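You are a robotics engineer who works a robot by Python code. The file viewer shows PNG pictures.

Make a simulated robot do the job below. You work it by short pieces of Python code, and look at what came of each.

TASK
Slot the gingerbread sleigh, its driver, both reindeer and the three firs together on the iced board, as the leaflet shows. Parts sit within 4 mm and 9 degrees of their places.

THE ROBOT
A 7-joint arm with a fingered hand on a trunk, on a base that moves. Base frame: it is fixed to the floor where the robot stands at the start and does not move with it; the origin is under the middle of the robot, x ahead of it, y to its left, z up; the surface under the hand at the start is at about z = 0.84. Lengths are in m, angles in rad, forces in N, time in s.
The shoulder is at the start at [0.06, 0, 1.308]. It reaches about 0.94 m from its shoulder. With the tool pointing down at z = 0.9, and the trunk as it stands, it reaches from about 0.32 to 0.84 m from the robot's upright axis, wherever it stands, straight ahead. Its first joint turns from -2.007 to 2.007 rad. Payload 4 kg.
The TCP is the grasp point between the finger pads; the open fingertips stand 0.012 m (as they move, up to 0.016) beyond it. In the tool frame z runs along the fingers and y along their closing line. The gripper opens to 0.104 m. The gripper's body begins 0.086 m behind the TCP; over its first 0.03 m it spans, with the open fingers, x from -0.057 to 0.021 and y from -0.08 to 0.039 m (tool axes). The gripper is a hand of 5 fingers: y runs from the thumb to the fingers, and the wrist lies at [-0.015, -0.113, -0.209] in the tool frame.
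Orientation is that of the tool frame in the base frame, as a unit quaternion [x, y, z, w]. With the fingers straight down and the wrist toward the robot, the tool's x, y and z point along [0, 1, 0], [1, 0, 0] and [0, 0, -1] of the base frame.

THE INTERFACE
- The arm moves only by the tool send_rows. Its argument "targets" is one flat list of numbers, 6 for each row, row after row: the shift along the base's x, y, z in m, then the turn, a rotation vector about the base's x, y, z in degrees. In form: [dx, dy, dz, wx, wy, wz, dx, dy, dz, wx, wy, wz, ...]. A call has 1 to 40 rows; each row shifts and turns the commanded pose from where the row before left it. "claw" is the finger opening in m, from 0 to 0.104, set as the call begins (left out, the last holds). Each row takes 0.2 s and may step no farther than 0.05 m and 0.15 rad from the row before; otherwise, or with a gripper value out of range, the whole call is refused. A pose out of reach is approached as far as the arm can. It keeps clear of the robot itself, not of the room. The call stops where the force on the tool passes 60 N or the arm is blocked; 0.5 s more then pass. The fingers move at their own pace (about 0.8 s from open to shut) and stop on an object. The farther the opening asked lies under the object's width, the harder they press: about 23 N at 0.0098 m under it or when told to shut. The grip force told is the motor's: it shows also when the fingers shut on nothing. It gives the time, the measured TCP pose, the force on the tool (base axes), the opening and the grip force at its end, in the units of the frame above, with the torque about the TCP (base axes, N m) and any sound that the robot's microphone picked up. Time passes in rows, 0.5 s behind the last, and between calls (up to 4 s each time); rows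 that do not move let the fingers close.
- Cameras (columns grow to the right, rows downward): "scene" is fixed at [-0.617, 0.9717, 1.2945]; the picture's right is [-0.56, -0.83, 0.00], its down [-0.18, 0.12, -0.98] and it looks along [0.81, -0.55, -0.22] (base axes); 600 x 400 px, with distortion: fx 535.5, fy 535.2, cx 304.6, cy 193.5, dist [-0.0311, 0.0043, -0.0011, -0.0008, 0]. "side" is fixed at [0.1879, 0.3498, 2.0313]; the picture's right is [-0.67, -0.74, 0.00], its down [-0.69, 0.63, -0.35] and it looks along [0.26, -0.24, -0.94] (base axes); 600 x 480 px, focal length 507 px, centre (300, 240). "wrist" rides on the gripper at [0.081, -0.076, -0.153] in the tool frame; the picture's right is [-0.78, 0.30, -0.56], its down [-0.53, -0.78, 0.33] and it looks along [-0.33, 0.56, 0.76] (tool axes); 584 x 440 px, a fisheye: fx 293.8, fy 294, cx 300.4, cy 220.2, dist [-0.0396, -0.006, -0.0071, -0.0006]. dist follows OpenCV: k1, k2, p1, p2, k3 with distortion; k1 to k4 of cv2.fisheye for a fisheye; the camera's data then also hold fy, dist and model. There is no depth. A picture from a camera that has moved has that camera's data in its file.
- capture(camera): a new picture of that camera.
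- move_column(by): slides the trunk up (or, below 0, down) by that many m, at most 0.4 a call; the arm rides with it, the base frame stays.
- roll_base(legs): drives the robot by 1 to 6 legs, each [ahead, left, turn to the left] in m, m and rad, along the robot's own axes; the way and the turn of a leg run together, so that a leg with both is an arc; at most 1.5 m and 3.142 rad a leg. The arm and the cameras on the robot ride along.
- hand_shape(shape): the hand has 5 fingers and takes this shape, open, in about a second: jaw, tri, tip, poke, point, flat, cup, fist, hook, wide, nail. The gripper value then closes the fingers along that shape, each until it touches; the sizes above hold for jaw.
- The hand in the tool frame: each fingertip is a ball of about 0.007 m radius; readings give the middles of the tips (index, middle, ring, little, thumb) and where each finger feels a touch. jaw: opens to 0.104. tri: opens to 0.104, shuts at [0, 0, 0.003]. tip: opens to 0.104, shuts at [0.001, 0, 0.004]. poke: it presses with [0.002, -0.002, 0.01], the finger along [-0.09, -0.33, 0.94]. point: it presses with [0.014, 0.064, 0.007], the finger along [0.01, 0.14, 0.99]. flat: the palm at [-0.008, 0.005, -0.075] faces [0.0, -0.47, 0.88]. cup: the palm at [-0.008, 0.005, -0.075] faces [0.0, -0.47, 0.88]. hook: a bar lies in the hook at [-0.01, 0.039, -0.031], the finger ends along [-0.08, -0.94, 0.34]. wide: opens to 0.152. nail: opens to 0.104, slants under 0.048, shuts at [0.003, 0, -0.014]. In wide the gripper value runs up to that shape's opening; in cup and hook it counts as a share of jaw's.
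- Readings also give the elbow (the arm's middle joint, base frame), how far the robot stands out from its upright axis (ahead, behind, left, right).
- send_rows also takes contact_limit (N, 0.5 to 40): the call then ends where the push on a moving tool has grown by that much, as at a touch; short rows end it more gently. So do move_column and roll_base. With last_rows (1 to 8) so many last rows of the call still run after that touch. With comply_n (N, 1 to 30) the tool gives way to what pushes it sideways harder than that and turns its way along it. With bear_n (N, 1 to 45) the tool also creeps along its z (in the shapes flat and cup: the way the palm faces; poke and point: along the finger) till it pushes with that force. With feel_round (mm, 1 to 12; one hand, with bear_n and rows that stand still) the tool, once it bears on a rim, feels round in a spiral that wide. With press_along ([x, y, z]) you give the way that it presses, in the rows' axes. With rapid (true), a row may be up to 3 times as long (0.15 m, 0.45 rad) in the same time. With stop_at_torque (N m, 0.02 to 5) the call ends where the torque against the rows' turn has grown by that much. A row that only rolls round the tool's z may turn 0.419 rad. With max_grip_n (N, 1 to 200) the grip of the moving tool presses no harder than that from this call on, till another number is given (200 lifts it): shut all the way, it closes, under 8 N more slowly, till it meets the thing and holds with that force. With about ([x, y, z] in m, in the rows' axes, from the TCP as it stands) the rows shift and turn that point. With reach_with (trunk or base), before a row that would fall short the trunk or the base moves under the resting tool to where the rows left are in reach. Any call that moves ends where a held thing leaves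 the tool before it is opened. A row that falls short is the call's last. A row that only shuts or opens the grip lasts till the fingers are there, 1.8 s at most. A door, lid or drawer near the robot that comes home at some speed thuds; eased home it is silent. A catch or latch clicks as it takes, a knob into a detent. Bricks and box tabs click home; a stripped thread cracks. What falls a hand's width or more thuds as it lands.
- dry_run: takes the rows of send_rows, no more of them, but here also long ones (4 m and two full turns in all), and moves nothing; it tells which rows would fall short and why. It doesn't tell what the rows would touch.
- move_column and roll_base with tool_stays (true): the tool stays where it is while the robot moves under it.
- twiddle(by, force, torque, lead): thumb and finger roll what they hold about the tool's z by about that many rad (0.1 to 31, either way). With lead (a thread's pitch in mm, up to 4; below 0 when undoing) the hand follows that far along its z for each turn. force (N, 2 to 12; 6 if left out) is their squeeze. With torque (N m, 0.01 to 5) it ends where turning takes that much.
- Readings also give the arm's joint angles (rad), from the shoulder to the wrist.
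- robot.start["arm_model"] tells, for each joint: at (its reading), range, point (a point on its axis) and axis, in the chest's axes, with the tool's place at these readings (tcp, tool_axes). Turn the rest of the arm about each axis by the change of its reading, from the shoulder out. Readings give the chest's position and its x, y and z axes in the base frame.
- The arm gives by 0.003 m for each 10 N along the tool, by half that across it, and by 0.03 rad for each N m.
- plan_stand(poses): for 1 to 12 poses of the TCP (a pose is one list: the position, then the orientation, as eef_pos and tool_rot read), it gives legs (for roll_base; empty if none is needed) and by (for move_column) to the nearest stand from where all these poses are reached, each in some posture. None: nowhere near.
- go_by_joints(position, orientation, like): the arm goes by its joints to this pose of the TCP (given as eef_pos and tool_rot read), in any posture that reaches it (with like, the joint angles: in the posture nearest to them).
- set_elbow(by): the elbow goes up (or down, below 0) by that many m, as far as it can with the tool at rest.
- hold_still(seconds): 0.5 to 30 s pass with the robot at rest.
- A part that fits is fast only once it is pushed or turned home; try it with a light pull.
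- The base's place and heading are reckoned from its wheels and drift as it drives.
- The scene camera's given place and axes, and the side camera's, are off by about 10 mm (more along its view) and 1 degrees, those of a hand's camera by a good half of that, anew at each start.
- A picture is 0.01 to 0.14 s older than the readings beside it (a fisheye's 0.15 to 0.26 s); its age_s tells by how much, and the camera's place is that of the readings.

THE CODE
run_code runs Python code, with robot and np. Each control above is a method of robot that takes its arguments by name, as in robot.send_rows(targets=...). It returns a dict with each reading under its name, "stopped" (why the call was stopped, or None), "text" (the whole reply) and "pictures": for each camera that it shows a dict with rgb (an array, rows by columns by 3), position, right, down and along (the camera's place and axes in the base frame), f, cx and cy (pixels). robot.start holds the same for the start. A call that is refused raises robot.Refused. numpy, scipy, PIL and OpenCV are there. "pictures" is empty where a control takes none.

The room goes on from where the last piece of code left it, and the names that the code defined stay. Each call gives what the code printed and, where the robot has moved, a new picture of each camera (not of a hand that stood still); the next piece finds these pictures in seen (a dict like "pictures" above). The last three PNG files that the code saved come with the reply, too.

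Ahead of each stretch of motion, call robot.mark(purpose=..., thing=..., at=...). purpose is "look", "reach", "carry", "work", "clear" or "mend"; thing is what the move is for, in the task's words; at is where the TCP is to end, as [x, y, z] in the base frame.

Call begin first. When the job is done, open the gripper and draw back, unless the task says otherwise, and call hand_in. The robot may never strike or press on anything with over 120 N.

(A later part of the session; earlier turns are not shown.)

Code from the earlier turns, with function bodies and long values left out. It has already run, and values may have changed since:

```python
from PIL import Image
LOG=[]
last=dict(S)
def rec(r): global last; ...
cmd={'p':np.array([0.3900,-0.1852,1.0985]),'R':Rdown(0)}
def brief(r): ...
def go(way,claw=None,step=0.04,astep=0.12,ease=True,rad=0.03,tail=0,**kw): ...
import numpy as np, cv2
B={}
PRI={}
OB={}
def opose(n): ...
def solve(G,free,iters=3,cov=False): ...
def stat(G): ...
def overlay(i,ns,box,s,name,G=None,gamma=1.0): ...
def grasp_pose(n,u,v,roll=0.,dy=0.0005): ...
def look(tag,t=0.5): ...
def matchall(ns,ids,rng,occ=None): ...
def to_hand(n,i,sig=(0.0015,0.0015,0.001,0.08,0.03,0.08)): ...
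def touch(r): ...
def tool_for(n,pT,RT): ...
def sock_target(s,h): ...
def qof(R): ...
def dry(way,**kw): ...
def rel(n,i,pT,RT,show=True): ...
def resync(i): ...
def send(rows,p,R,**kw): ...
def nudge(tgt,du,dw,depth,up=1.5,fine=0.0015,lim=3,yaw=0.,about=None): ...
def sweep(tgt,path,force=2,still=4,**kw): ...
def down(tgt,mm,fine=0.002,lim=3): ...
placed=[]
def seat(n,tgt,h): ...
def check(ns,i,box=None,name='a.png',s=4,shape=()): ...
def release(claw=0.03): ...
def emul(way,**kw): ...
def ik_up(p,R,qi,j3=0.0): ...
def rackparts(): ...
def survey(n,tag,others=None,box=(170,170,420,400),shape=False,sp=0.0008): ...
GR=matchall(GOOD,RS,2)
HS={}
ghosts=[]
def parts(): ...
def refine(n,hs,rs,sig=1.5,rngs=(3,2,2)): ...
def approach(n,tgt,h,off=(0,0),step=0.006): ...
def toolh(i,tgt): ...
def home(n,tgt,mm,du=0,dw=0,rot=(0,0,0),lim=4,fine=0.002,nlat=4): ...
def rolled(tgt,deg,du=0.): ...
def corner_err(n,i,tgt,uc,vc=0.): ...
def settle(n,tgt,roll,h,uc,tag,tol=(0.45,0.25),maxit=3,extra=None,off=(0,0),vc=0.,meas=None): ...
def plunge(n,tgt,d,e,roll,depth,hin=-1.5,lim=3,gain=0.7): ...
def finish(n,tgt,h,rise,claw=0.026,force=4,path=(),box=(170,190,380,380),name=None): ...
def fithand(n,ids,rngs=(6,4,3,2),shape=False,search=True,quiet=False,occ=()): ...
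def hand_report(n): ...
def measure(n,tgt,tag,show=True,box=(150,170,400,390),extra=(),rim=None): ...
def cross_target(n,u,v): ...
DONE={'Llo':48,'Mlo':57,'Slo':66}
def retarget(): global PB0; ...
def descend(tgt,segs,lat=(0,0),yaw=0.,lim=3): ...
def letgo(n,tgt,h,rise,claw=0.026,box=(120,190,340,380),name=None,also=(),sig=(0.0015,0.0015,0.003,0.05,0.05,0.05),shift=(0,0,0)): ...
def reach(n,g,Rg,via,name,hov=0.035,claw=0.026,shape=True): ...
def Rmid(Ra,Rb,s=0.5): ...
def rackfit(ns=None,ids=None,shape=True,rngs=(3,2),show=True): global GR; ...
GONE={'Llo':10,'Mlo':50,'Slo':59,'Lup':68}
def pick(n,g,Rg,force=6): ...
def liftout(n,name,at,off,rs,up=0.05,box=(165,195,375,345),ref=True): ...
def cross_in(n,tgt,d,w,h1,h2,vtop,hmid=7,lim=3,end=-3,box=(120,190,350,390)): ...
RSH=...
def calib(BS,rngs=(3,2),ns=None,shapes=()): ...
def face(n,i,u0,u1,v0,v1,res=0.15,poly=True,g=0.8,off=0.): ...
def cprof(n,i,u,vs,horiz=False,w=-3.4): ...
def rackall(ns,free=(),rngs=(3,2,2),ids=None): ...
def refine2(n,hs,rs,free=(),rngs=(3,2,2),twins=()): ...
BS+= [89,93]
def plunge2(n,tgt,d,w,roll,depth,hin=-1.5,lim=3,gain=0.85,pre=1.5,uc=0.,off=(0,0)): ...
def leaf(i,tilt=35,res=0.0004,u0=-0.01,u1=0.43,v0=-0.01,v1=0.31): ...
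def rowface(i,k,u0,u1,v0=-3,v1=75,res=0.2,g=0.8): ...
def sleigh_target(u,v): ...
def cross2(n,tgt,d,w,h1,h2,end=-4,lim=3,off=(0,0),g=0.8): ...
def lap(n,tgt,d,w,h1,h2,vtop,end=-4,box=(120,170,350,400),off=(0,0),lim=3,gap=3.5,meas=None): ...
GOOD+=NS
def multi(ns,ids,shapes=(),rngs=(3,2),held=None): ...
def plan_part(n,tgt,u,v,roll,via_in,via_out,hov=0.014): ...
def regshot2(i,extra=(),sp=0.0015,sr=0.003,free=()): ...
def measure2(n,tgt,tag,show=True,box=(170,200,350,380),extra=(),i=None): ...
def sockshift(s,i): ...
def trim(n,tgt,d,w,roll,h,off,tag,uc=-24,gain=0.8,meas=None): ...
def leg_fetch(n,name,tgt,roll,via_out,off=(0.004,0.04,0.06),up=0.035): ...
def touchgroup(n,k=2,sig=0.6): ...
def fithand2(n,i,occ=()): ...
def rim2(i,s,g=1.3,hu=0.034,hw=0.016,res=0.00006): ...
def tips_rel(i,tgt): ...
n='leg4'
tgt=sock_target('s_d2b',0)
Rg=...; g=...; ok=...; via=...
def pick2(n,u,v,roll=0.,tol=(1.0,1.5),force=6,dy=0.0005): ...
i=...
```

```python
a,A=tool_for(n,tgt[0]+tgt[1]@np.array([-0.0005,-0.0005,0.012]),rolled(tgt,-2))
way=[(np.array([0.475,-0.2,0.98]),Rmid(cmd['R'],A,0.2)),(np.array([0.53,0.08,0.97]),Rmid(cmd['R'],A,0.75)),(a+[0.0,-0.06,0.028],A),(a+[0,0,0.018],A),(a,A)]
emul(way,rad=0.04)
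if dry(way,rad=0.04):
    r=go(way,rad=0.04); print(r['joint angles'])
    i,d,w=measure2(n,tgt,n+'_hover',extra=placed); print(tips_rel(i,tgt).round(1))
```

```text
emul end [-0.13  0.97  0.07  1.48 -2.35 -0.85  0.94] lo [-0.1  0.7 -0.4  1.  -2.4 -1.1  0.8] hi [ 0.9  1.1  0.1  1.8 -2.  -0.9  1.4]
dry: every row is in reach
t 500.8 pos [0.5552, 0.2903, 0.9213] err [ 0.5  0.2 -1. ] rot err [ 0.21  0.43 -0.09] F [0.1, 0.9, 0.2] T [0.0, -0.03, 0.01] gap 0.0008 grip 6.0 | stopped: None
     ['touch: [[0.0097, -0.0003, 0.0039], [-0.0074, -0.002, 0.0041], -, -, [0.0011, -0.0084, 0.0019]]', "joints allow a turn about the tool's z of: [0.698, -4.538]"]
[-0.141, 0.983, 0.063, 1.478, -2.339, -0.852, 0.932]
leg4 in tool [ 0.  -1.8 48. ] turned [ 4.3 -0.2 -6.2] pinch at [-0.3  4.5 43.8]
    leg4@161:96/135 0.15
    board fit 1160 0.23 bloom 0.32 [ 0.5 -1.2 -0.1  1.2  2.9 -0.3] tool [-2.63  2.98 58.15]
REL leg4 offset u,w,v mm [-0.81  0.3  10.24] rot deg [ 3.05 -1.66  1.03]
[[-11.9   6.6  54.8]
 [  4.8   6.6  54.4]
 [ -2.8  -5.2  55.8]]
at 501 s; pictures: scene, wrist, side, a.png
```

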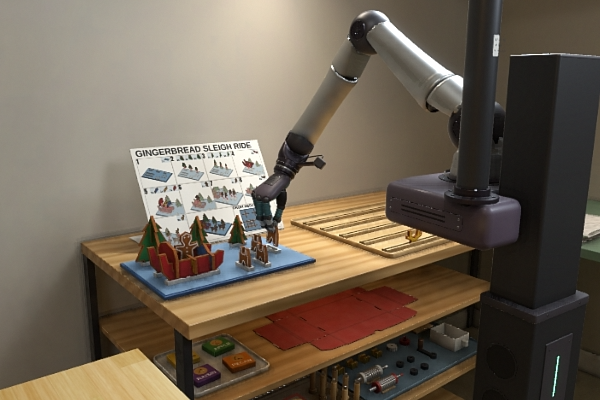

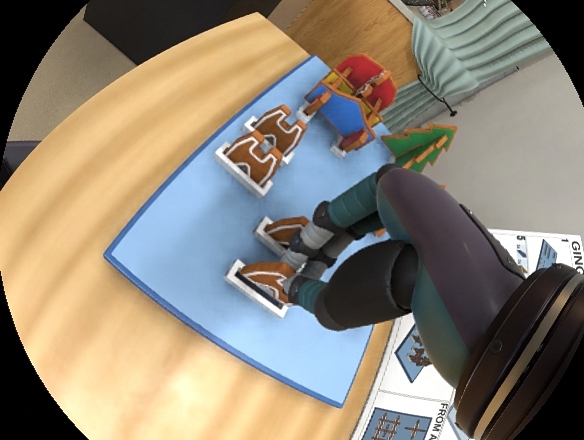

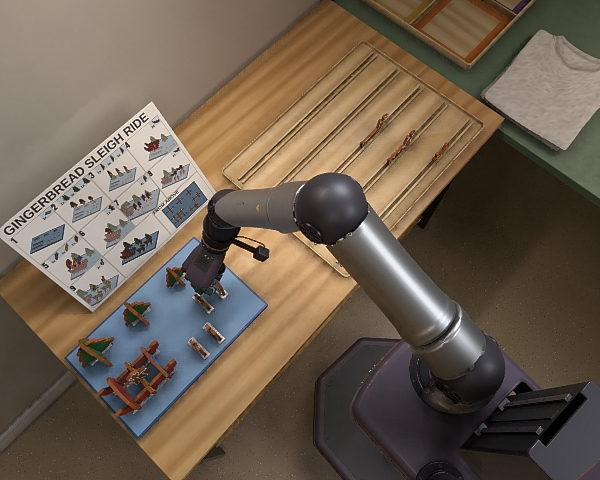

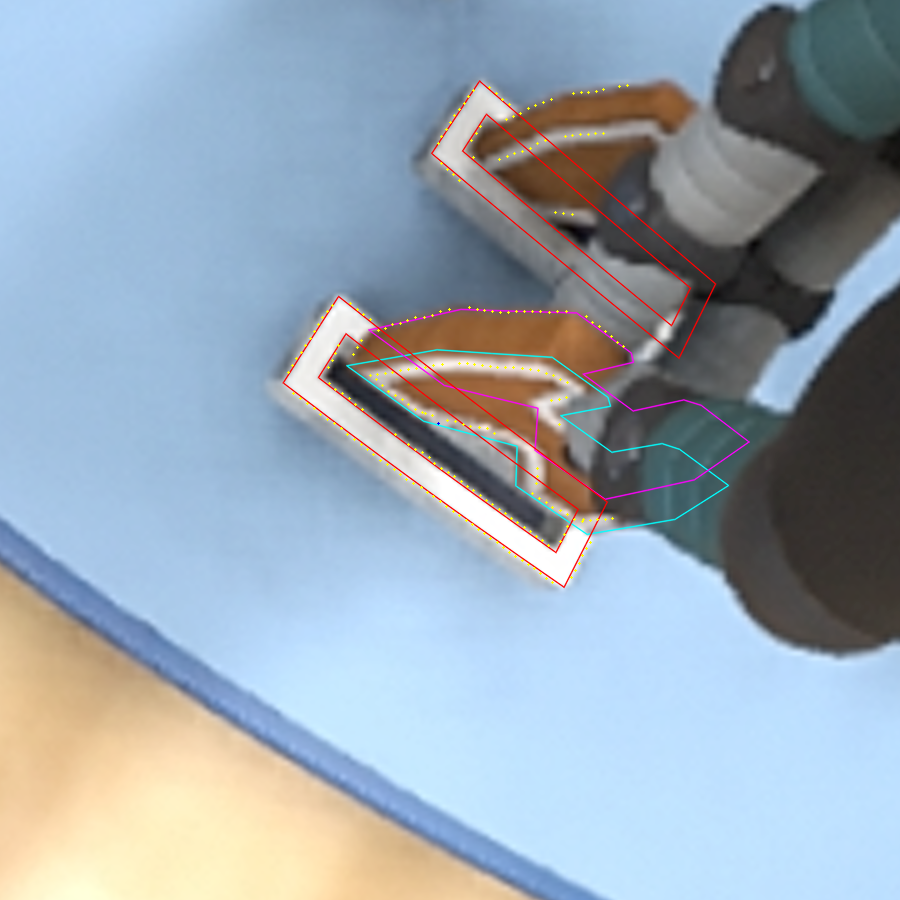

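```python
OFF=(-0.5,-0.5)
i,d,w,e=trim(n,tgt,d,w,-2,5.0,OFF,n+'_near'); print(tips_rel(i,tgt).round(1))
if abs(e[0])<1.3 and abs(e[1])<1.2 and abs(w[2])<2:
    r,hh=plunge2(n,tgt,d,w,w[1],11,hin=-0.5,pre=0.5,gain=0.85,off=OFF)
    if hh>-5: i,d,w=measure2(n,tgt,n+'_in',extra=placed); Image.fromarray(rim2(i,'s_d2b')).save('b.png'); print(tips_rel(i,tgt).round(1))
```

```text
t 502.3 pos [0.5564, 0.2895, 0.9154] err [ 2.   1.5 -0. ] rot err [-0.18 -0.01  0.31] F [-0.1, -0.7, -0.1] T [-0.02, 0.0, -0.01] gap 0.0001 grip 5.9 | stopped: None
     ['touch: [[0.008, -0.0009, 0.0037], [-0.0082, -0.0017, 0.004], -, -, [0.0003, -0.0082, 0.0019]]', "joints allow a turn about the tool's z of: [0.698, -4.538]"]
leg4 in tool [-0.7 -1.8 48.3] turned [ 3.6 -0.7 -5.2] pinch at [-0.6  4.  44.2]
    leg4@162:98/138 0.11
    board fit 1216 0.22 bloom 0.39 [ 0.7 -0.5  0.4  2.3  1.6  1.5] tool [-0.93  2.72 53.39]
REL leg4 offset u,w,v mm [1.54 0.04 5.15] rot deg [ 2.4  -2.14  1.51]
   lead foot [2.04 0.18 4.6 ]
[[-9.3  6.6 49.9]
 [ 8.2  6.1 49.5]
 [-1.2 -4.7 51.8]]
at 503 s; pictures: scene, wrist, side
```

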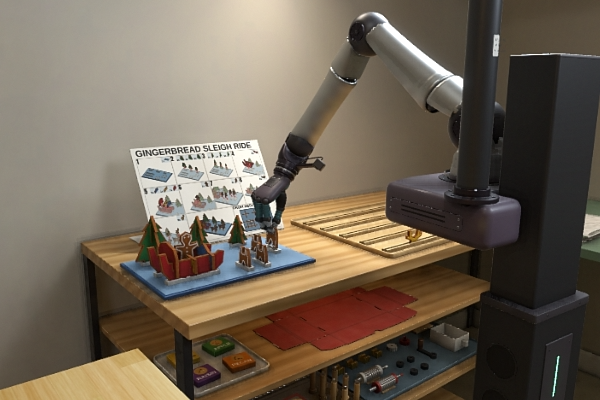

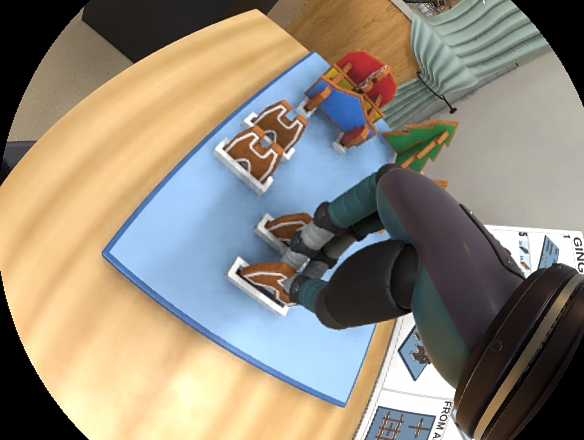

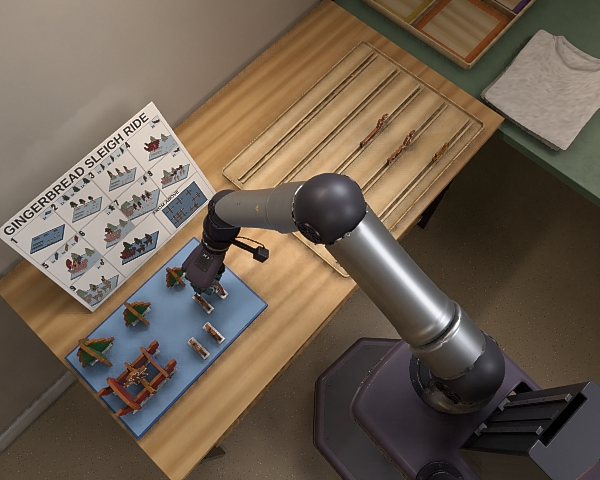

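```python
w2=w.copy(); w2[2]=1.2
r,hh=plunge2(n,tgt,d,w2,w[1],11,hin=-0.5,pre=0.5,gain=0.85,off=OFF)
if hh>-5: i,d,w=measure2(n,tgt,n+'_in',extra=placed); Image.fromarray(rim2(i,'s_d2b')).save('b.png'); print(tips_rel(i,tgt).round(1))
```

```text
t 505.1 pos [0.5543, 0.2905, 0.9121] err [0. 0. 0.] rot err [-0.06 -2.2  -0.03] F [0.0, -0.2, 2.9] T [0.03, -0.01, -0.04] gap 0.0001 grip 5.2 | stopped: stopped in row 9: the force on the tool changed by as much as was asked; the commanded pose now lies on the row's line, as far along as the tool got
     ['touch: [[0.0082, -0.0009, 0.0035], [-0.0074, -0.0015, 0.004], -, -, [-0.0002, -0.0075, 0.0018]]', "joints allow a turn about the tool's z of: [0.698, -4.538]", "stopped in row 9: the force on the tool changed by as much as was asked; the commanded pose now lies on the row's line, as far along as the tool got"]
   now at about h 1.9
leg4 in tool [ 0.9 -1.4 46.8] turned [ 5.   1.2 -3.6] pinch at [-0.3  4.5 42.6]
    leg4@163:89/138 0.16
    board fit 1221 0.21 bloom 0.35 [ 0.8 -0.8 -0.7  1.6  2.3 -0.7] tool [-2.26  3.03 49.71]
REL leg4 offset u,w,v mm [-1.61  0.55  2.92] rot deg [ 3.5  -0.07  2.04]
[[-11.2   6.8  46.8]
 [  7.1   7.2  45.9]
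 [ -1.9  -4.7  47.9]]
at 506 s; pictures: scene, wrist, side, a.png, b.png
```

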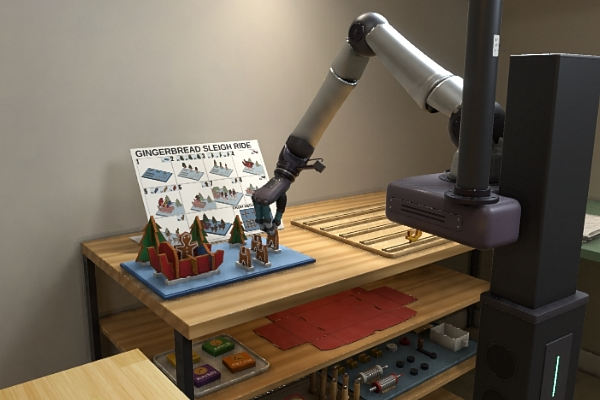

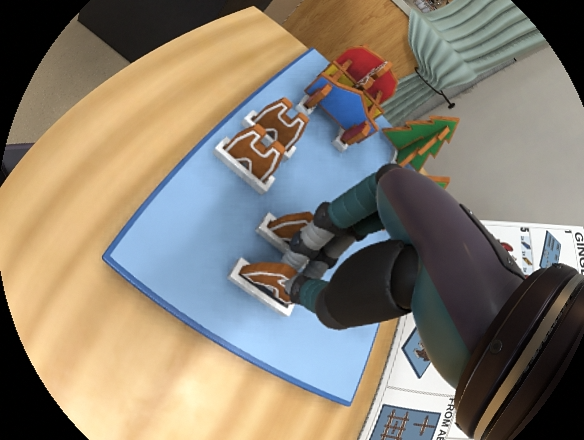

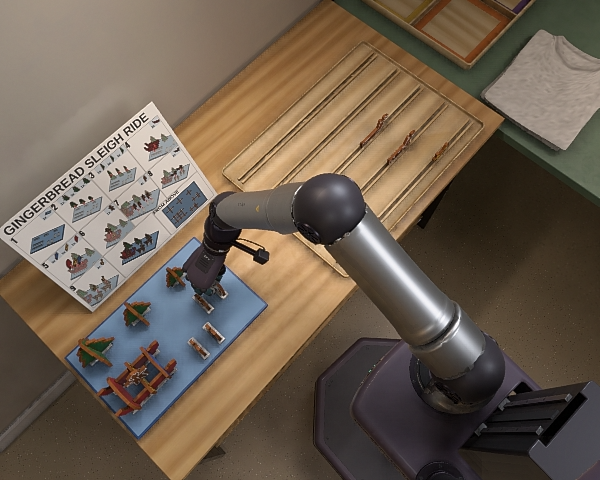

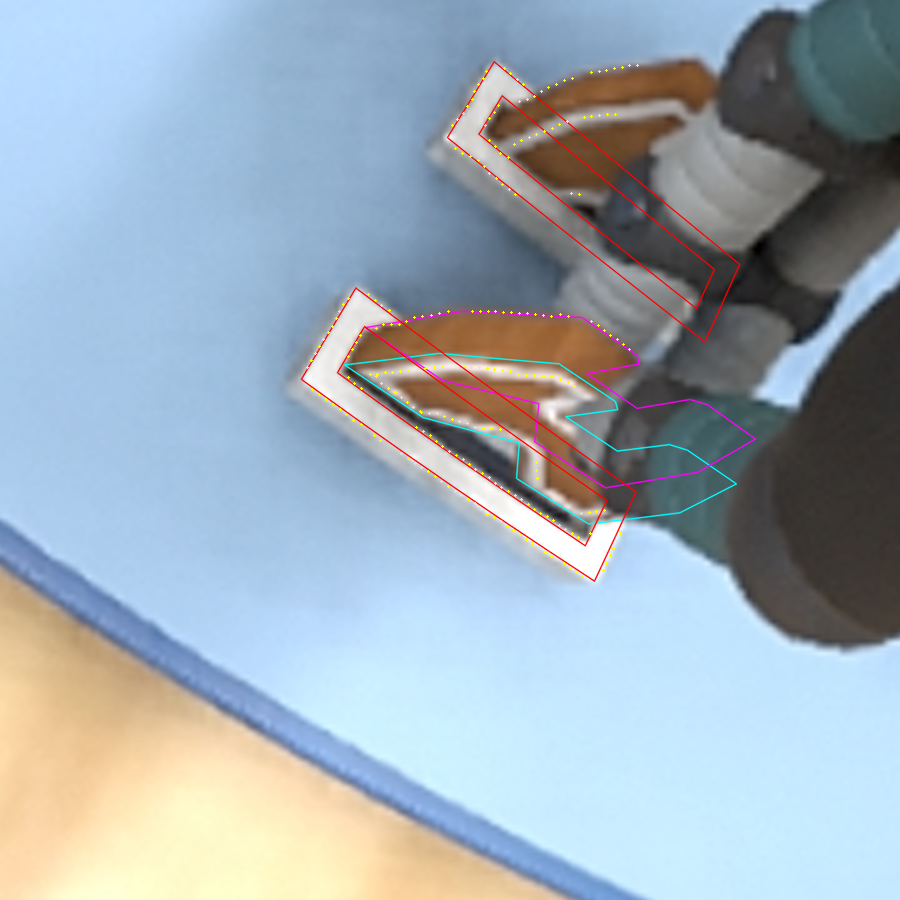

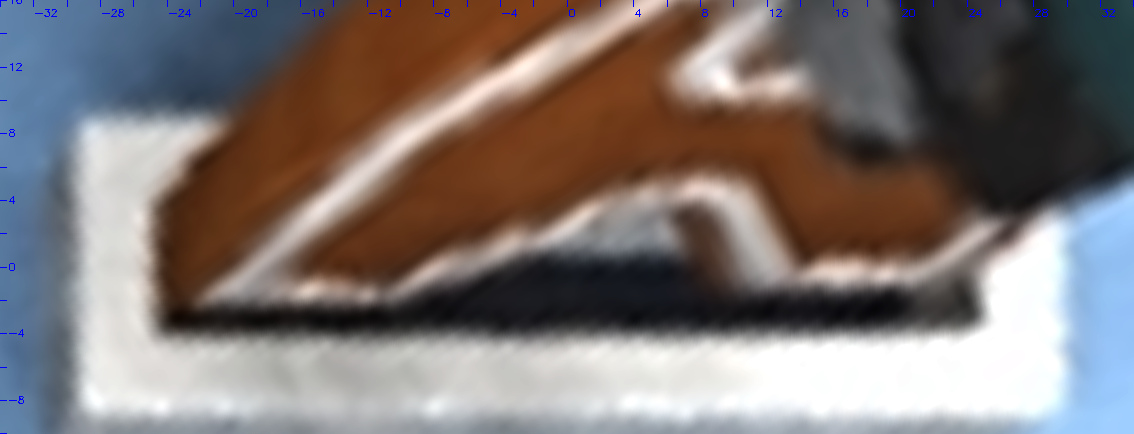

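```python
z0=last['eef_pos'][2]
r=sweep(tgt,[(0.7,-1.2,-2.2,3),(0.2,-1.5,0,4)],force=1.0,still=3); print('sank',1000*(z0-r['eef_pos'][2]))
i,d,w=measure2(n,tgt,n+'_in',extra=placed,show=False); Image.fromarray(rim2(i,'s_d2b')).save('b.png'); print(tips_rel(i,tgt).round(1)); brief(last)
```

```text
t 507.8 pos [0.5566, 0.2866, 0.9126] err [0. 0. 0.] rot err [-0.02  0.29 -0.07] F [1.4, -0.3, 2.1] T [0.01, 0.0, 0.0] gap 0.0 grip 5.7 | stopped: None
     ['mean force: [-0.03, 0.44, 1.75]', 'touch: [[0.0081, -0.0015, 0.0035], [-0.0073, -0.0019, 0.0037], -, -, [0.0005, -0.007, 0.0022]]', "joints allow a turn about the tool's z of: [0.698, -4.712]"]
sank -0.29999999999996696
leg4 in tool [ 1.3 -0.9 46.9] turned [ 5.5  1.5 -4.3] pinch at [-0.2  4.4 42.7]
    leg4@164:89/139 0.16
    board fit 1243 0.22 bloom 0.34 [-0.1 -0.9 -0.2  0.4  1.8  0.4] tool [-1.63 -0.24 49.51]
REL leg4 offset u,w,v mm [-1.8  -2.18  2.58] rot deg [ 4.08  0.54 -0.93]
[[-10.2   4.5  46. ]
 [  7.9   3.6  45.6]
 [ -1.6  -8.   47.7]]
t 508.4 pos [0.5566, 0.2866, 0.9126] err [1.2 1.2 0.6] rot err [-0.05 -0.11 -0.01] F [-0.4, 0.7, 2.1] T [-0.01, 0.01, -0.02] gap 0.0 grip 5.8 | stopped: None
     ['mean force: [0.22, 0.04, 1.74]', 'touch: [[0.0074, -0.0013, 0.004], [-0.0076, -0.0017, 0.0038], -, -, [-0.0007, -0.0065, 0.0015]]']
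at 508 s; pictures: scene, wrist, side, b.png
```

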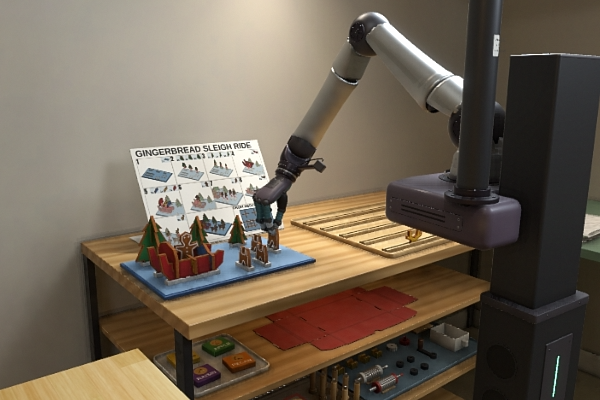

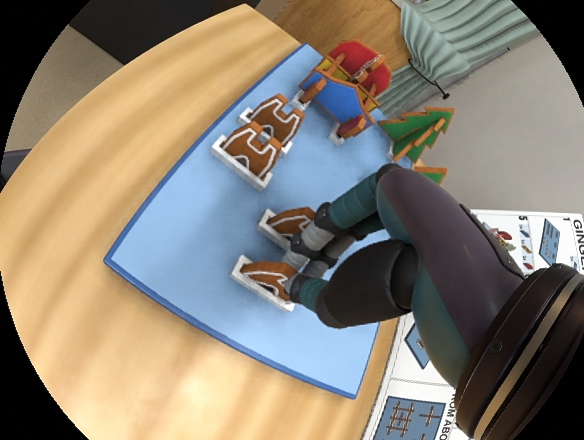

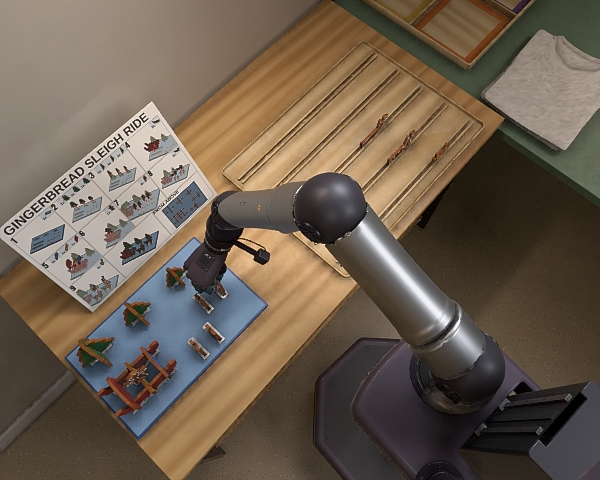

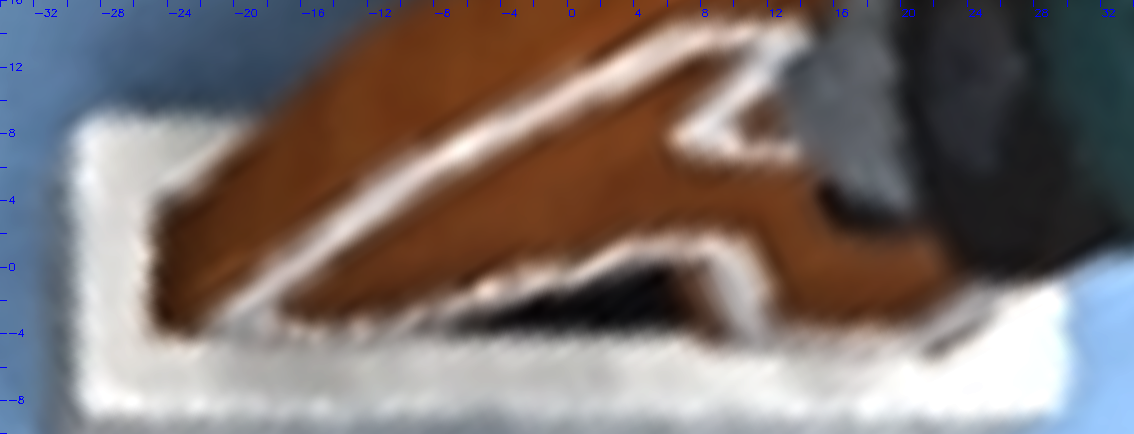

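```python
z0=last['eef_pos'][2]
r=sweep(tgt,[(1.3,0.5,1.0,3),(0.0,1.0,0,3)],force=1.6,still=3); print('sank',1000*(z0-r['eef_pos'][2]))
i,d,w=measure2(n,tgt,n+'_in',extra=placed,show=False); Image.fromarray(rim2(i,'s_d2b')).save('b.png'); print(tips_rel(i,tgt).round(1)); brief(last)
```

```text
t 510.4 pos [0.5569, 0.2875, 0.9121] err [0. 0. 0.] rot err [-0.31  0.22 -0.21] F [-0.1, -0.7, 1.2] T [-0.05, 0.01, 0.0] gap 0.0 grip 6.4 | stopped: None
     ['mean force: [0.48, -0.27, 1.76]', 'touch: [[0.0077, -0.0008, 0.0039], [-0.008, -0.0026, 0.0041], -, -, [-0.0011, -0.0074, 0.0033]]', "joints allow a turn about the tool's z of: [0.698, -4.538]"]
sank 0.49999999999994493
leg4 in tool [ 2.  -2.2 46.9] turned [ 3.8  1.7 -3.5] pinch at [ 0.4  4.5 42.8]
    leg4@165:104/149 0.15
    board fit 1239 0.23 bloom 0.32 [-0.2 -0.7  0.3 -0.5  2.3  0.1] tool [-0.3   1.23 49.89]
REL leg4 offset u,w,v mm [-1.25 -2.24  2.99] rot deg [2.18 0.94 0.67]
[[-9.   5.8 46.4]
 [ 9.1  5.2 46. ]
 [-0.4 -5.9 48.6]]
t 510.9 pos [0.5573, 0.2876, 0.9121] err [ 0.7  0.6 -0.3] rot err [-0.13  0.08 -0.04] F [0.3, -0.5, -0.1] T [0.0, 0.02, -0.04] gap 0.0 grip 6.1 | stopped: None
     ['mean force: [-0.13, -0.19, 0.54]', 'touch: [[0.0082, -0.0016, 0.0041], [-0.0076, -0.0027, 0.0033], -, -, [-0.001, -0.0084, 0.0023]]']
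at 511 s; pictures: scene, wrist, side, b.png
```

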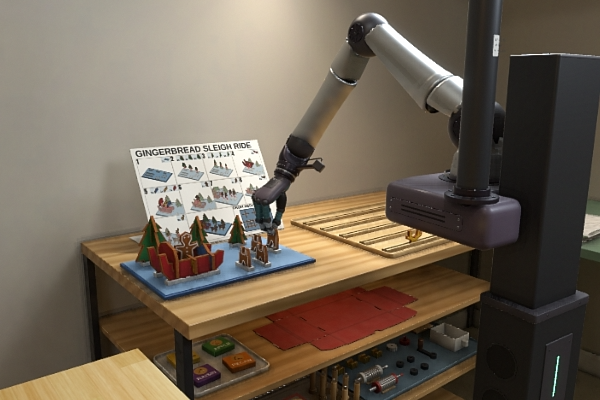

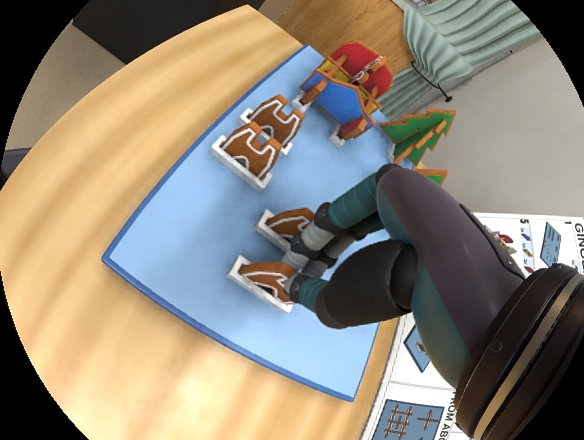

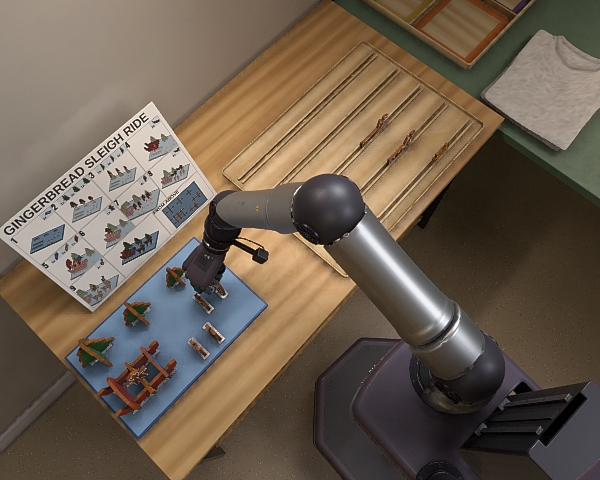

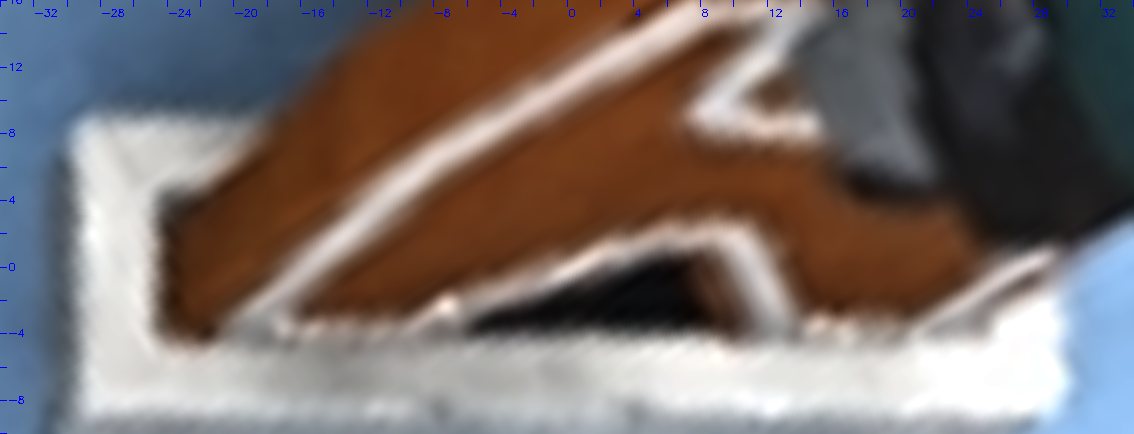

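```python
z0=last['eef_pos'][2]
r=sweep(tgt,[(0.0,1.8,0,5)],force=1.5,still=3); print('sank',1000*(z0-r['eef_pos'][2]))
i,d,w=measure2(n,tgt,n+'_in',extra=placed,show=False); Image.fromarray(rim2(i,'s_d2b')).save('b.png'); print(tips_rel(i,tgt).round(1)); brief(last)
```

```text
t 512.9 pos [0.5578, 0.2899, 0.9117] err [0. 0. 0.] rot err [-0.13  0.08 -0.04] F [1.1, 0.5, 1.3] T [0.01, 0.0, 0.02] gap 0.0 grip 4.9 | stopped: None
     ['mean force: [0.5, -0.2, 1.59]', 'touch: [[0.008, -0.0014, 0.0038], [-0.0079, -0.0019, 0.004], -, -, [0.0003, -0.0066, 0.0028]]', "joints allow a turn about the tool's z of: [0.698, -4.538]"]
sank 0.40000000000006697
leg4 in tool [ 2.  -2.3 46.8] turned [ 4.   1.7 -3.5] pinch at [ 0.4  4.7 42.6]
    leg4@166:103/148 0.15
    board fit 1277 0.24 bloom 0.36 [-0.3 -0.7 -0.2  1.9  1.1  0.1] tool [-0.72  3.39 49.35]
REL leg4 offset u,w,v mm [-1.67 -0.1   2.59] rot deg [2.42 0.89 0.7 ]
[[-9.4  8.  45.9]
 [ 8.3  6.8 46. ]
 [-0.8 -3.8 48. ]]
t 513.4 pos [0.558, 0.2901, 0.9117] err [ 2.1  1.  -0.2] rot err [-0.19  0.05 -0.04] F [0.4, -1.1, -0.1] T [0.01, 0.0, 0.01] gap 0.0002 grip 4.5 | stopped: None
     ['mean force: [0.16, -0.47, 0.54]', 'touch: [[0.008, -0.0007, 0.0031], [-0.0079, -0.0021, 0.0038], -, -, [0.0002, -0.0077, 0.0023]]']
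at 513 s; pictures: scene, wrist, side, b.png
```

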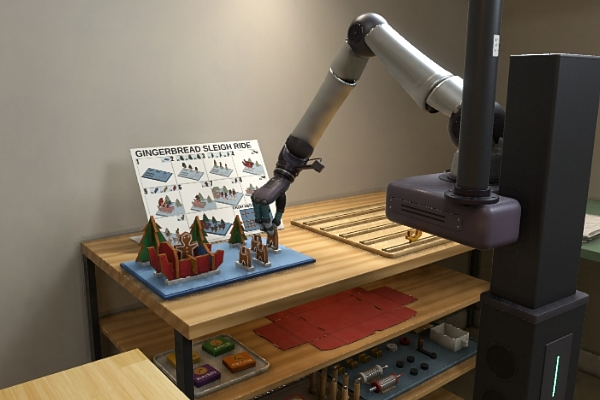

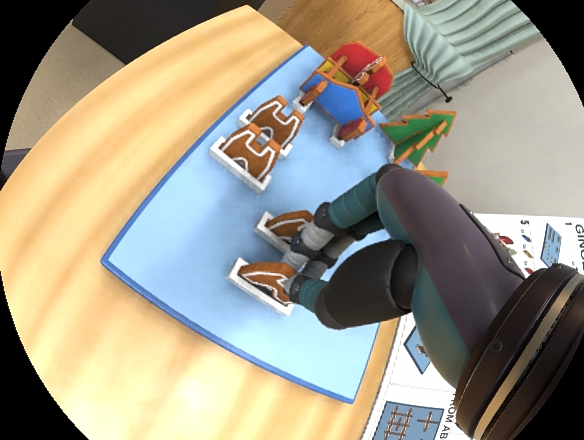

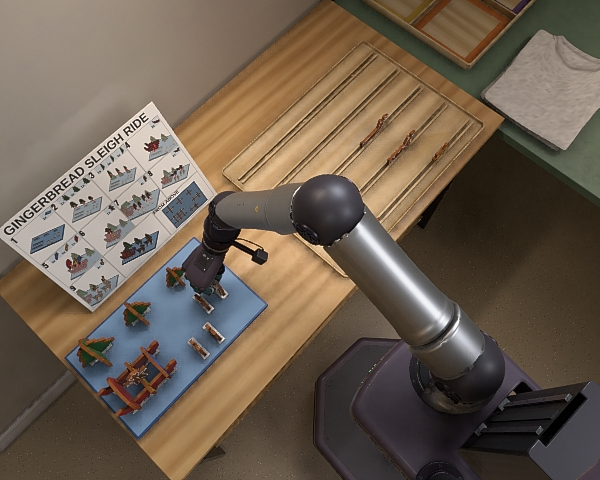

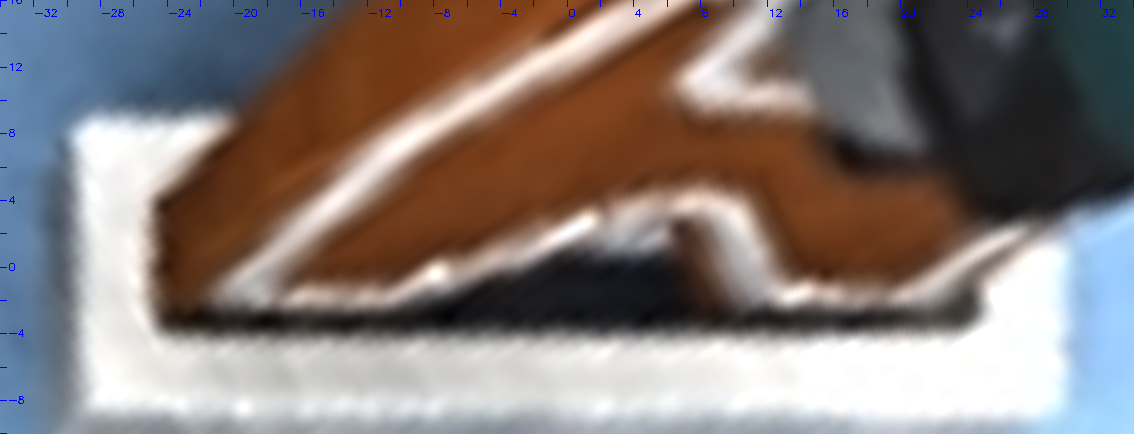

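```python
z0=last['eef_pos'][2]
r=sweep(tgt,[(1.3,-0.2,-0.4,3),(0.1,-1.2,0,5)],force=1.7,still=3); print('sank',1000*(z0-r['eef_pos'][2]))
i,d,w=measure2(n,tgt,n+'_in',extra=placed,show=False); Image.fromarray(rim2(i,'s_d2b')).save('b.png'); print(tips_rel(i,tgt).round(1)); brief(last)
```

```text
t 516.2 pos [0.5582, 0.2892, 0.9112] err [0. 0. 0.] rot err [-0.18  0.04 -0.21] F [0.2, 1.1, 1.2] T [-0.05, 0.0, 0.03] gap 0.0 grip 6.0 | stopped: None
     ['mean force: [0.58, 0.47, 1.81]', 'touch: [[0.0072, -0.0012, 0.0039], [-0.0076, -0.0014, 0.0037], -, -, [-0.0007, -0.0082, 0.0022]]', "joints allow a turn about the tool's z of: [0.698, -4.538]"]
sank 0.49999999999994493
leg4 in tool [ 3.5 -1.2 46.6] turned [ 5.4  3.6 -3.7] pinch at [ 0.4  4.7 42.5]
    leg4@167:98/140 0.12
    board fit 1271 0.25 bloom 0.3 [ 0.1 -0.6 -0.5  1.3  0.4  1.5] tool [ 0.88  2.3  48.27]
REL leg4 offset u,w,v mm [-1.66 -0.22  1.62] rot deg [ 3.74  2.96 -0.  ]
[[-8.8  5.6 43.4]
 [ 9.1  7.  44.6]
 [ 0.7 -4.9 46.9]]
t 516.7 pos [0.5581, 0.2892, 0.9112] err [0.5 1.  0.4] rot err [-0.12 -0.04 -0.11] F [0.6, -0.3, 1.5] T [0.0, 0.02, 0.01] gap 0.0 grip 6.3 | stopped: None
     ['mean force: [0.92, -0.24, 1.63]', 'touch: [[0.0088, -0.0009, 0.004], [-0.0084, -0.0017, 0.0041], -, -, [0.0, -0.0083, 0.0019]]']
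at 517 s; pictures: scene, wrist, side, b.png
```

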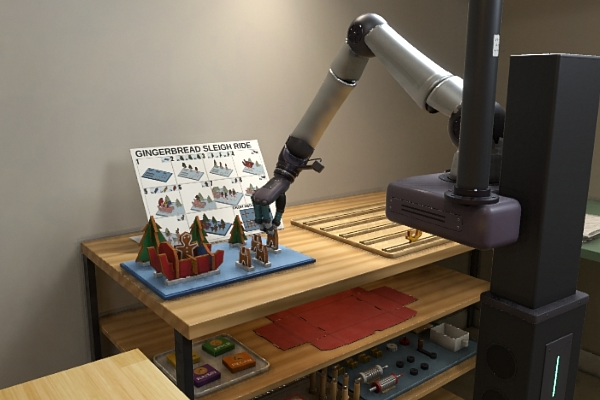

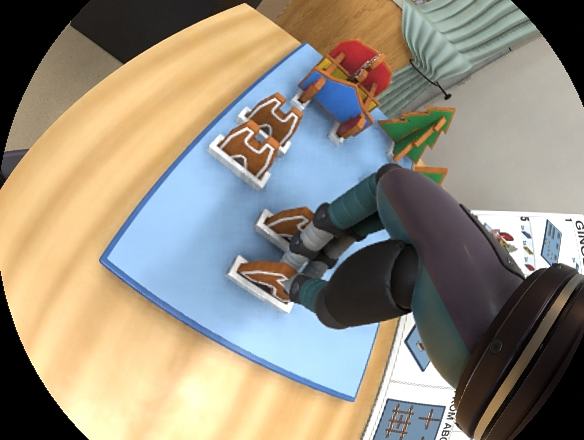

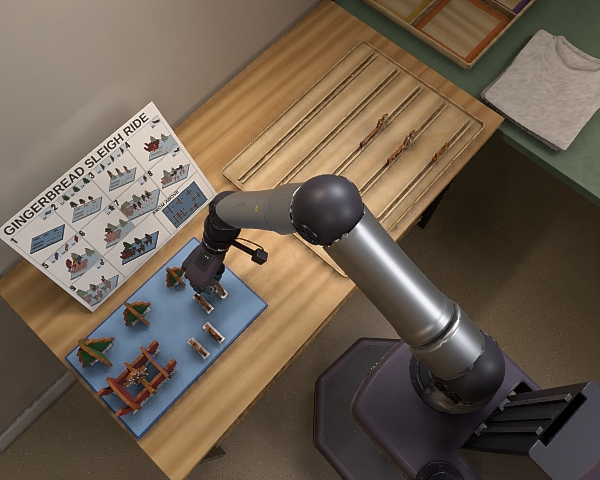

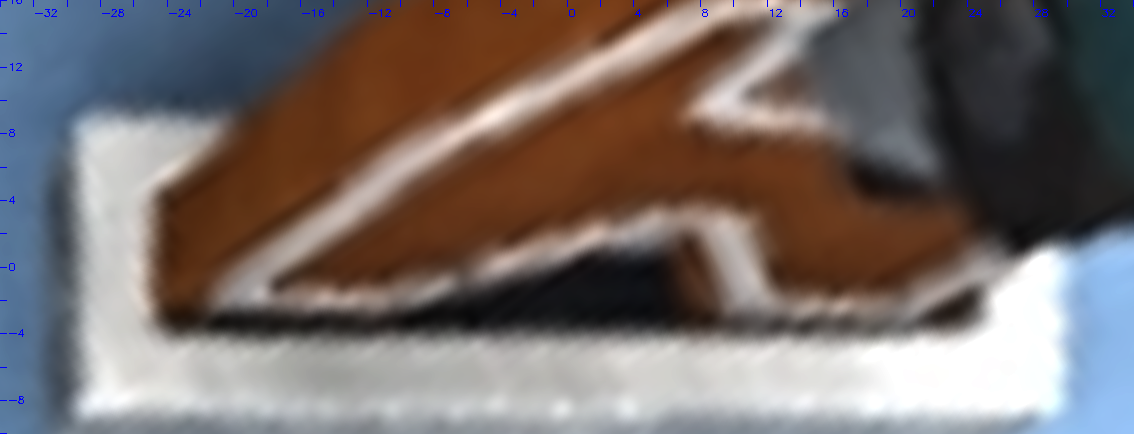

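```python
z0=last['eef_pos'][2]
r=nudge(tgt,0.9,-0.1,9.0,up=1.2,fine=0.0013,lim=3,yaw=0.5,about=tgt[0]+tgt[1][:,0]*0.017); print('sank',1000*(z0-r['eef_pos'][2]))
if z0-r['eef_pos'][2]<0.005:
    i,d,w=measure2(n,tgt,n+'_in',extra=placed,show=False); Image.fromarray(rim2(i,'s_d2b')).save('b.png'); print(tips_rel(i,tgt).round(1)); brief(last)
```

```text
t 518.3 pos [0.5584, 0.2905, 0.9106] err [0. 0. 0.] rot err [ 0.23 -0.24 -0.04] F [-1.2, -0.7, 0.7] T [-0.01, 0.03, 0.0] gap 0.0 grip 6.2 | stopped: stopped in row 5: the force on the tool changed by as much as was asked; the commanded pose now lies on the row's line, as far along as the tool got
     ['touch: [[0.009, -0.0005, 0.0046], [-0.0085, -0.0018, 0.0031], -, -, [-0.0003, -0.0077, 0.0032]]', "joints allow a turn about the tool's z of: [0.698, -4.538]", "stopped in row 5: the force on the tool changed by as much as was asked; the commanded pose now lies on the row's line, as far along as the tool got"]
sank 0.6000000000000449
leg4 in tool [ 2.2 -1.1 46.4] turned [ 5.8  1.7 -3.6] pinch at [ 0.6  4.9 42.2]
    leg4@168:86/144 0.16
    board fit 1263 0.2 bloom 0.34 [ 0.5 -1.5  0.2  0.9  1.   0.9] tool [ 1.6   2.55 49.06]
REL leg4 offset u,w,v mm [0.42 0.42 2.61] rot deg [4.52 0.96 0.59]
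[[-6.1  5.7 46.5]
 [11.2  5.5 45. ]
 [ 1.5 -4.6 47.7]]
t 518.8 pos [0.5584, 0.2906, 0.9106] err [ 0.1  2.1 -1. ] rot err [-0.12 -0.1  -0.03] F [0.0, -1.0, 0.3] T [0.01, -0.01, -0.02] gap 0.0 grip 6.2 | stopped: None
     ['mean force: [-0.48, -0.48, 0.35]', 'touch: [[0.0091, -0.0011, 0.0049], [-0.0085, -0.0019, 0.0039], -, -, [0.0, -0.0076, 0.0028]]']
at 519 s; pictures: scene, wrist, side, b.png
```

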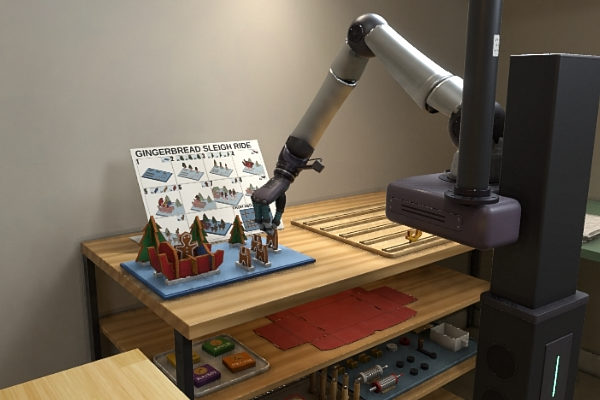

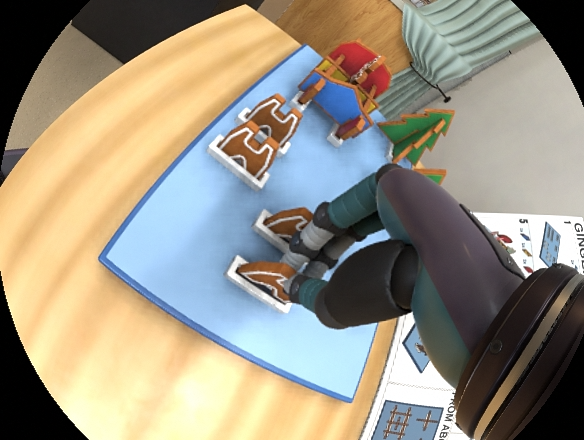

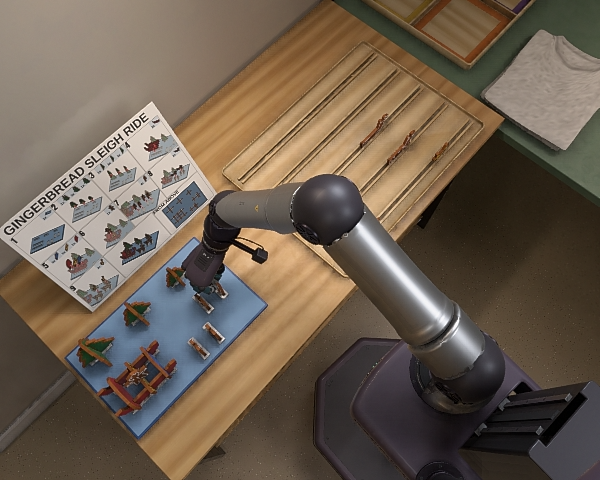

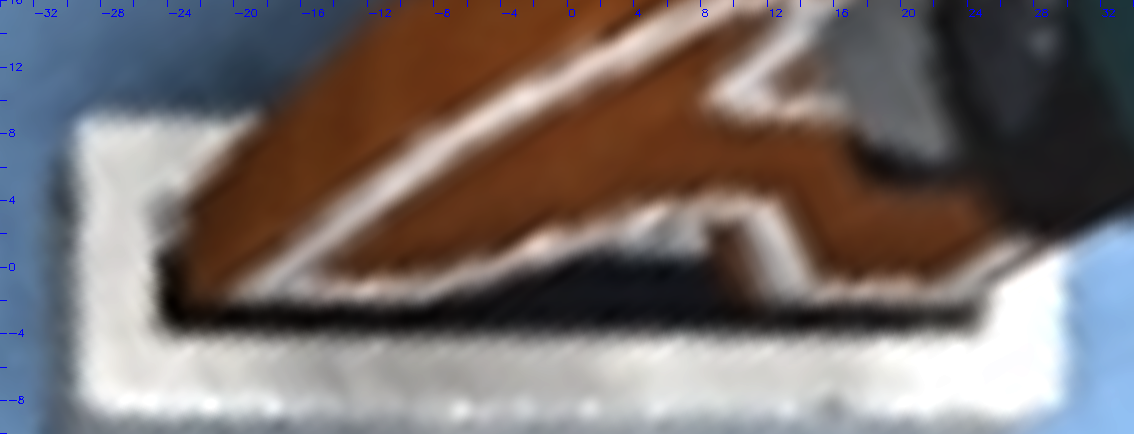

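```python
import inspect
i=168
a=rim2(i,'s_d2b'); Image.fromarray(a).save('a.png')
overlay(i,[n,'s_d2b'],(170,200,350,380),5,'b.png',gamma=0.8)
print(last['text'])
print(rel(n,i,*tgt))
```

```text
clock: 518.8
eef_pos: [0.5584, 0.2906, 0.9106]
tool_rot: [-0.078, 0.997, -0.01, 0.011]
ft_force: [0.0, -1.0, 0.3]
mean force: [-0.48, -0.48, 0.35]
ft_torque: [0.01, -0.01, -0.02]
finger_gap: 0.0
grip_force: 6.2
shape: tri
fingertips: [[0.0075, 0.0037, 0.0023], [-0.0097, 0.0024, 0.0042], [-0.0257, -0.0053, -0.0646], [-0.0373, -0.0049, -0.0702], [0.0006, -0.0071, 0.0015]]
touch: [[0.0091, -0.0011, 0.0049], [-0.0085, -0.0019, 0.0039], -, -, [0.0, -0.0076, 0.0028]]
joint angles: [-0.148, 1.005, 0.049, 1.468, -2.302, -0.834, 0.948]
elbow: [0.3748, 0.1363, 1.3957]
trunk travel left (down, up): [-0.791, 0.199]
robot x, y, heading: [0.0199, 0.0908, 0.006]
stands out: [0.625, 0.276, 0.276, 0.276]
chest position: [0.0215, 0.0904, 1.2112]
chest axes: [[1.0, 0.0001, -0.0019], [-0.0001, 1.0, -0.001], [0.0019, 0.001, 1.0]]
REL leg4 offset u,w,v mm [0.42 0.42 2.61] rot deg [4.52 0.96 0.59]
(array([0.41894203, 0.41938733, 2.61448536]), array([4.51705765, 0.96038745, 0.58940767]))
at 519 s; pictures: a.png, b.png
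```

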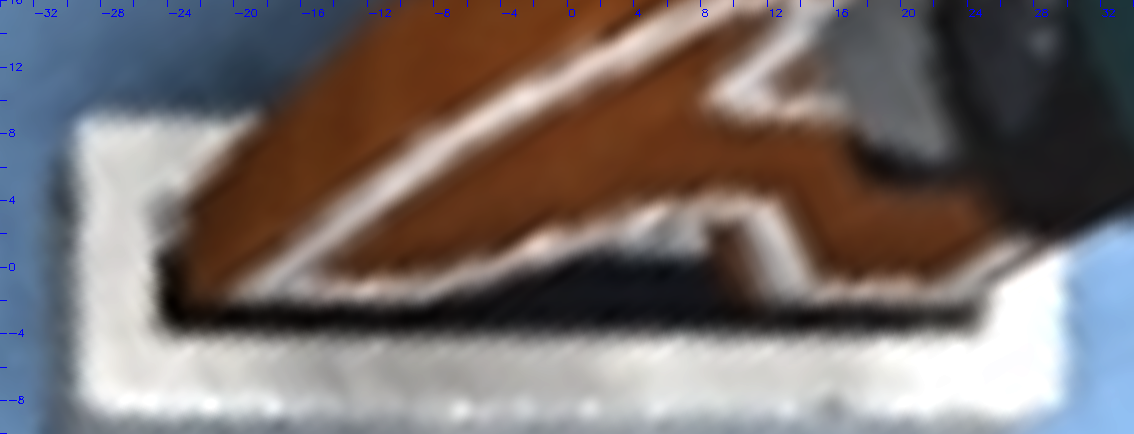

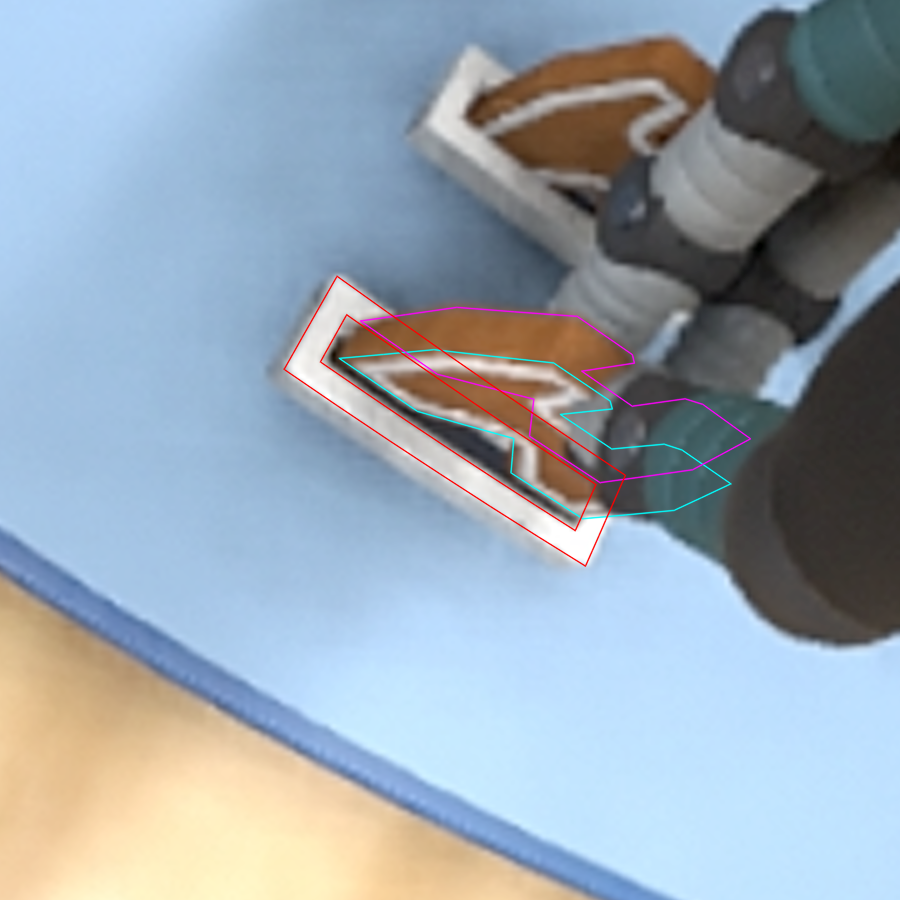

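```python
r=nudge(tgt,-0.9,-1.0,5,up=1.0,lim=2)
i,d,w=measure2(n,tgt,'leg4_try',extra=placed)
Image.fromarray(rim2(i,'s_d2b')).save('b.png'); print(touch(last), last['mean force'])
```

```text
t 520.4 pos [0.5571, 0.2873, 0.9071] err [-0.4 -0.1  0.5] rot err [ 0.   -0.2   0.09] F [0.5, 0.1, -0.7] T [0.01, 0.0, -0.01] gap 0.0 grip 6.0 | stopped: None
     ['touch: [[0.0084, -0.0009, 0.0048], [-0.0087, -0.0013, 0.0038], -, -, [0.001, -0.0076, 0.001]]', "joints allow a turn about the tool's z of: [0.698, -4.538]"]
leg4 in tool [ 1.8  0.5 46.1] turned [ 8.3  1.6 -4.3] pinch at [ 0.3  5.1 41.9]
    leg4@169:74/94 0.14
    board fit 1286 0.22 bloom 0.32 [ 0.4 -1.1  0.2  0.8  1.3 -0.6] tool [ 0.52  0.04 44.36]
REL leg4 offset u,w,v mm [-0.34 -0.35 -1.79] rot deg [ 7.12  0.89 -0.05]
['touch: [[0.0089, -0.0013, 0.0037], [-0.0083, -0.001, 0.0042], -, -, [0.0009, -0.0082, 0.0016]]'] [-0.21, 0.84, 0.12]
at 521 s; pictures: scene, wrist, side, a.png, b.png
```

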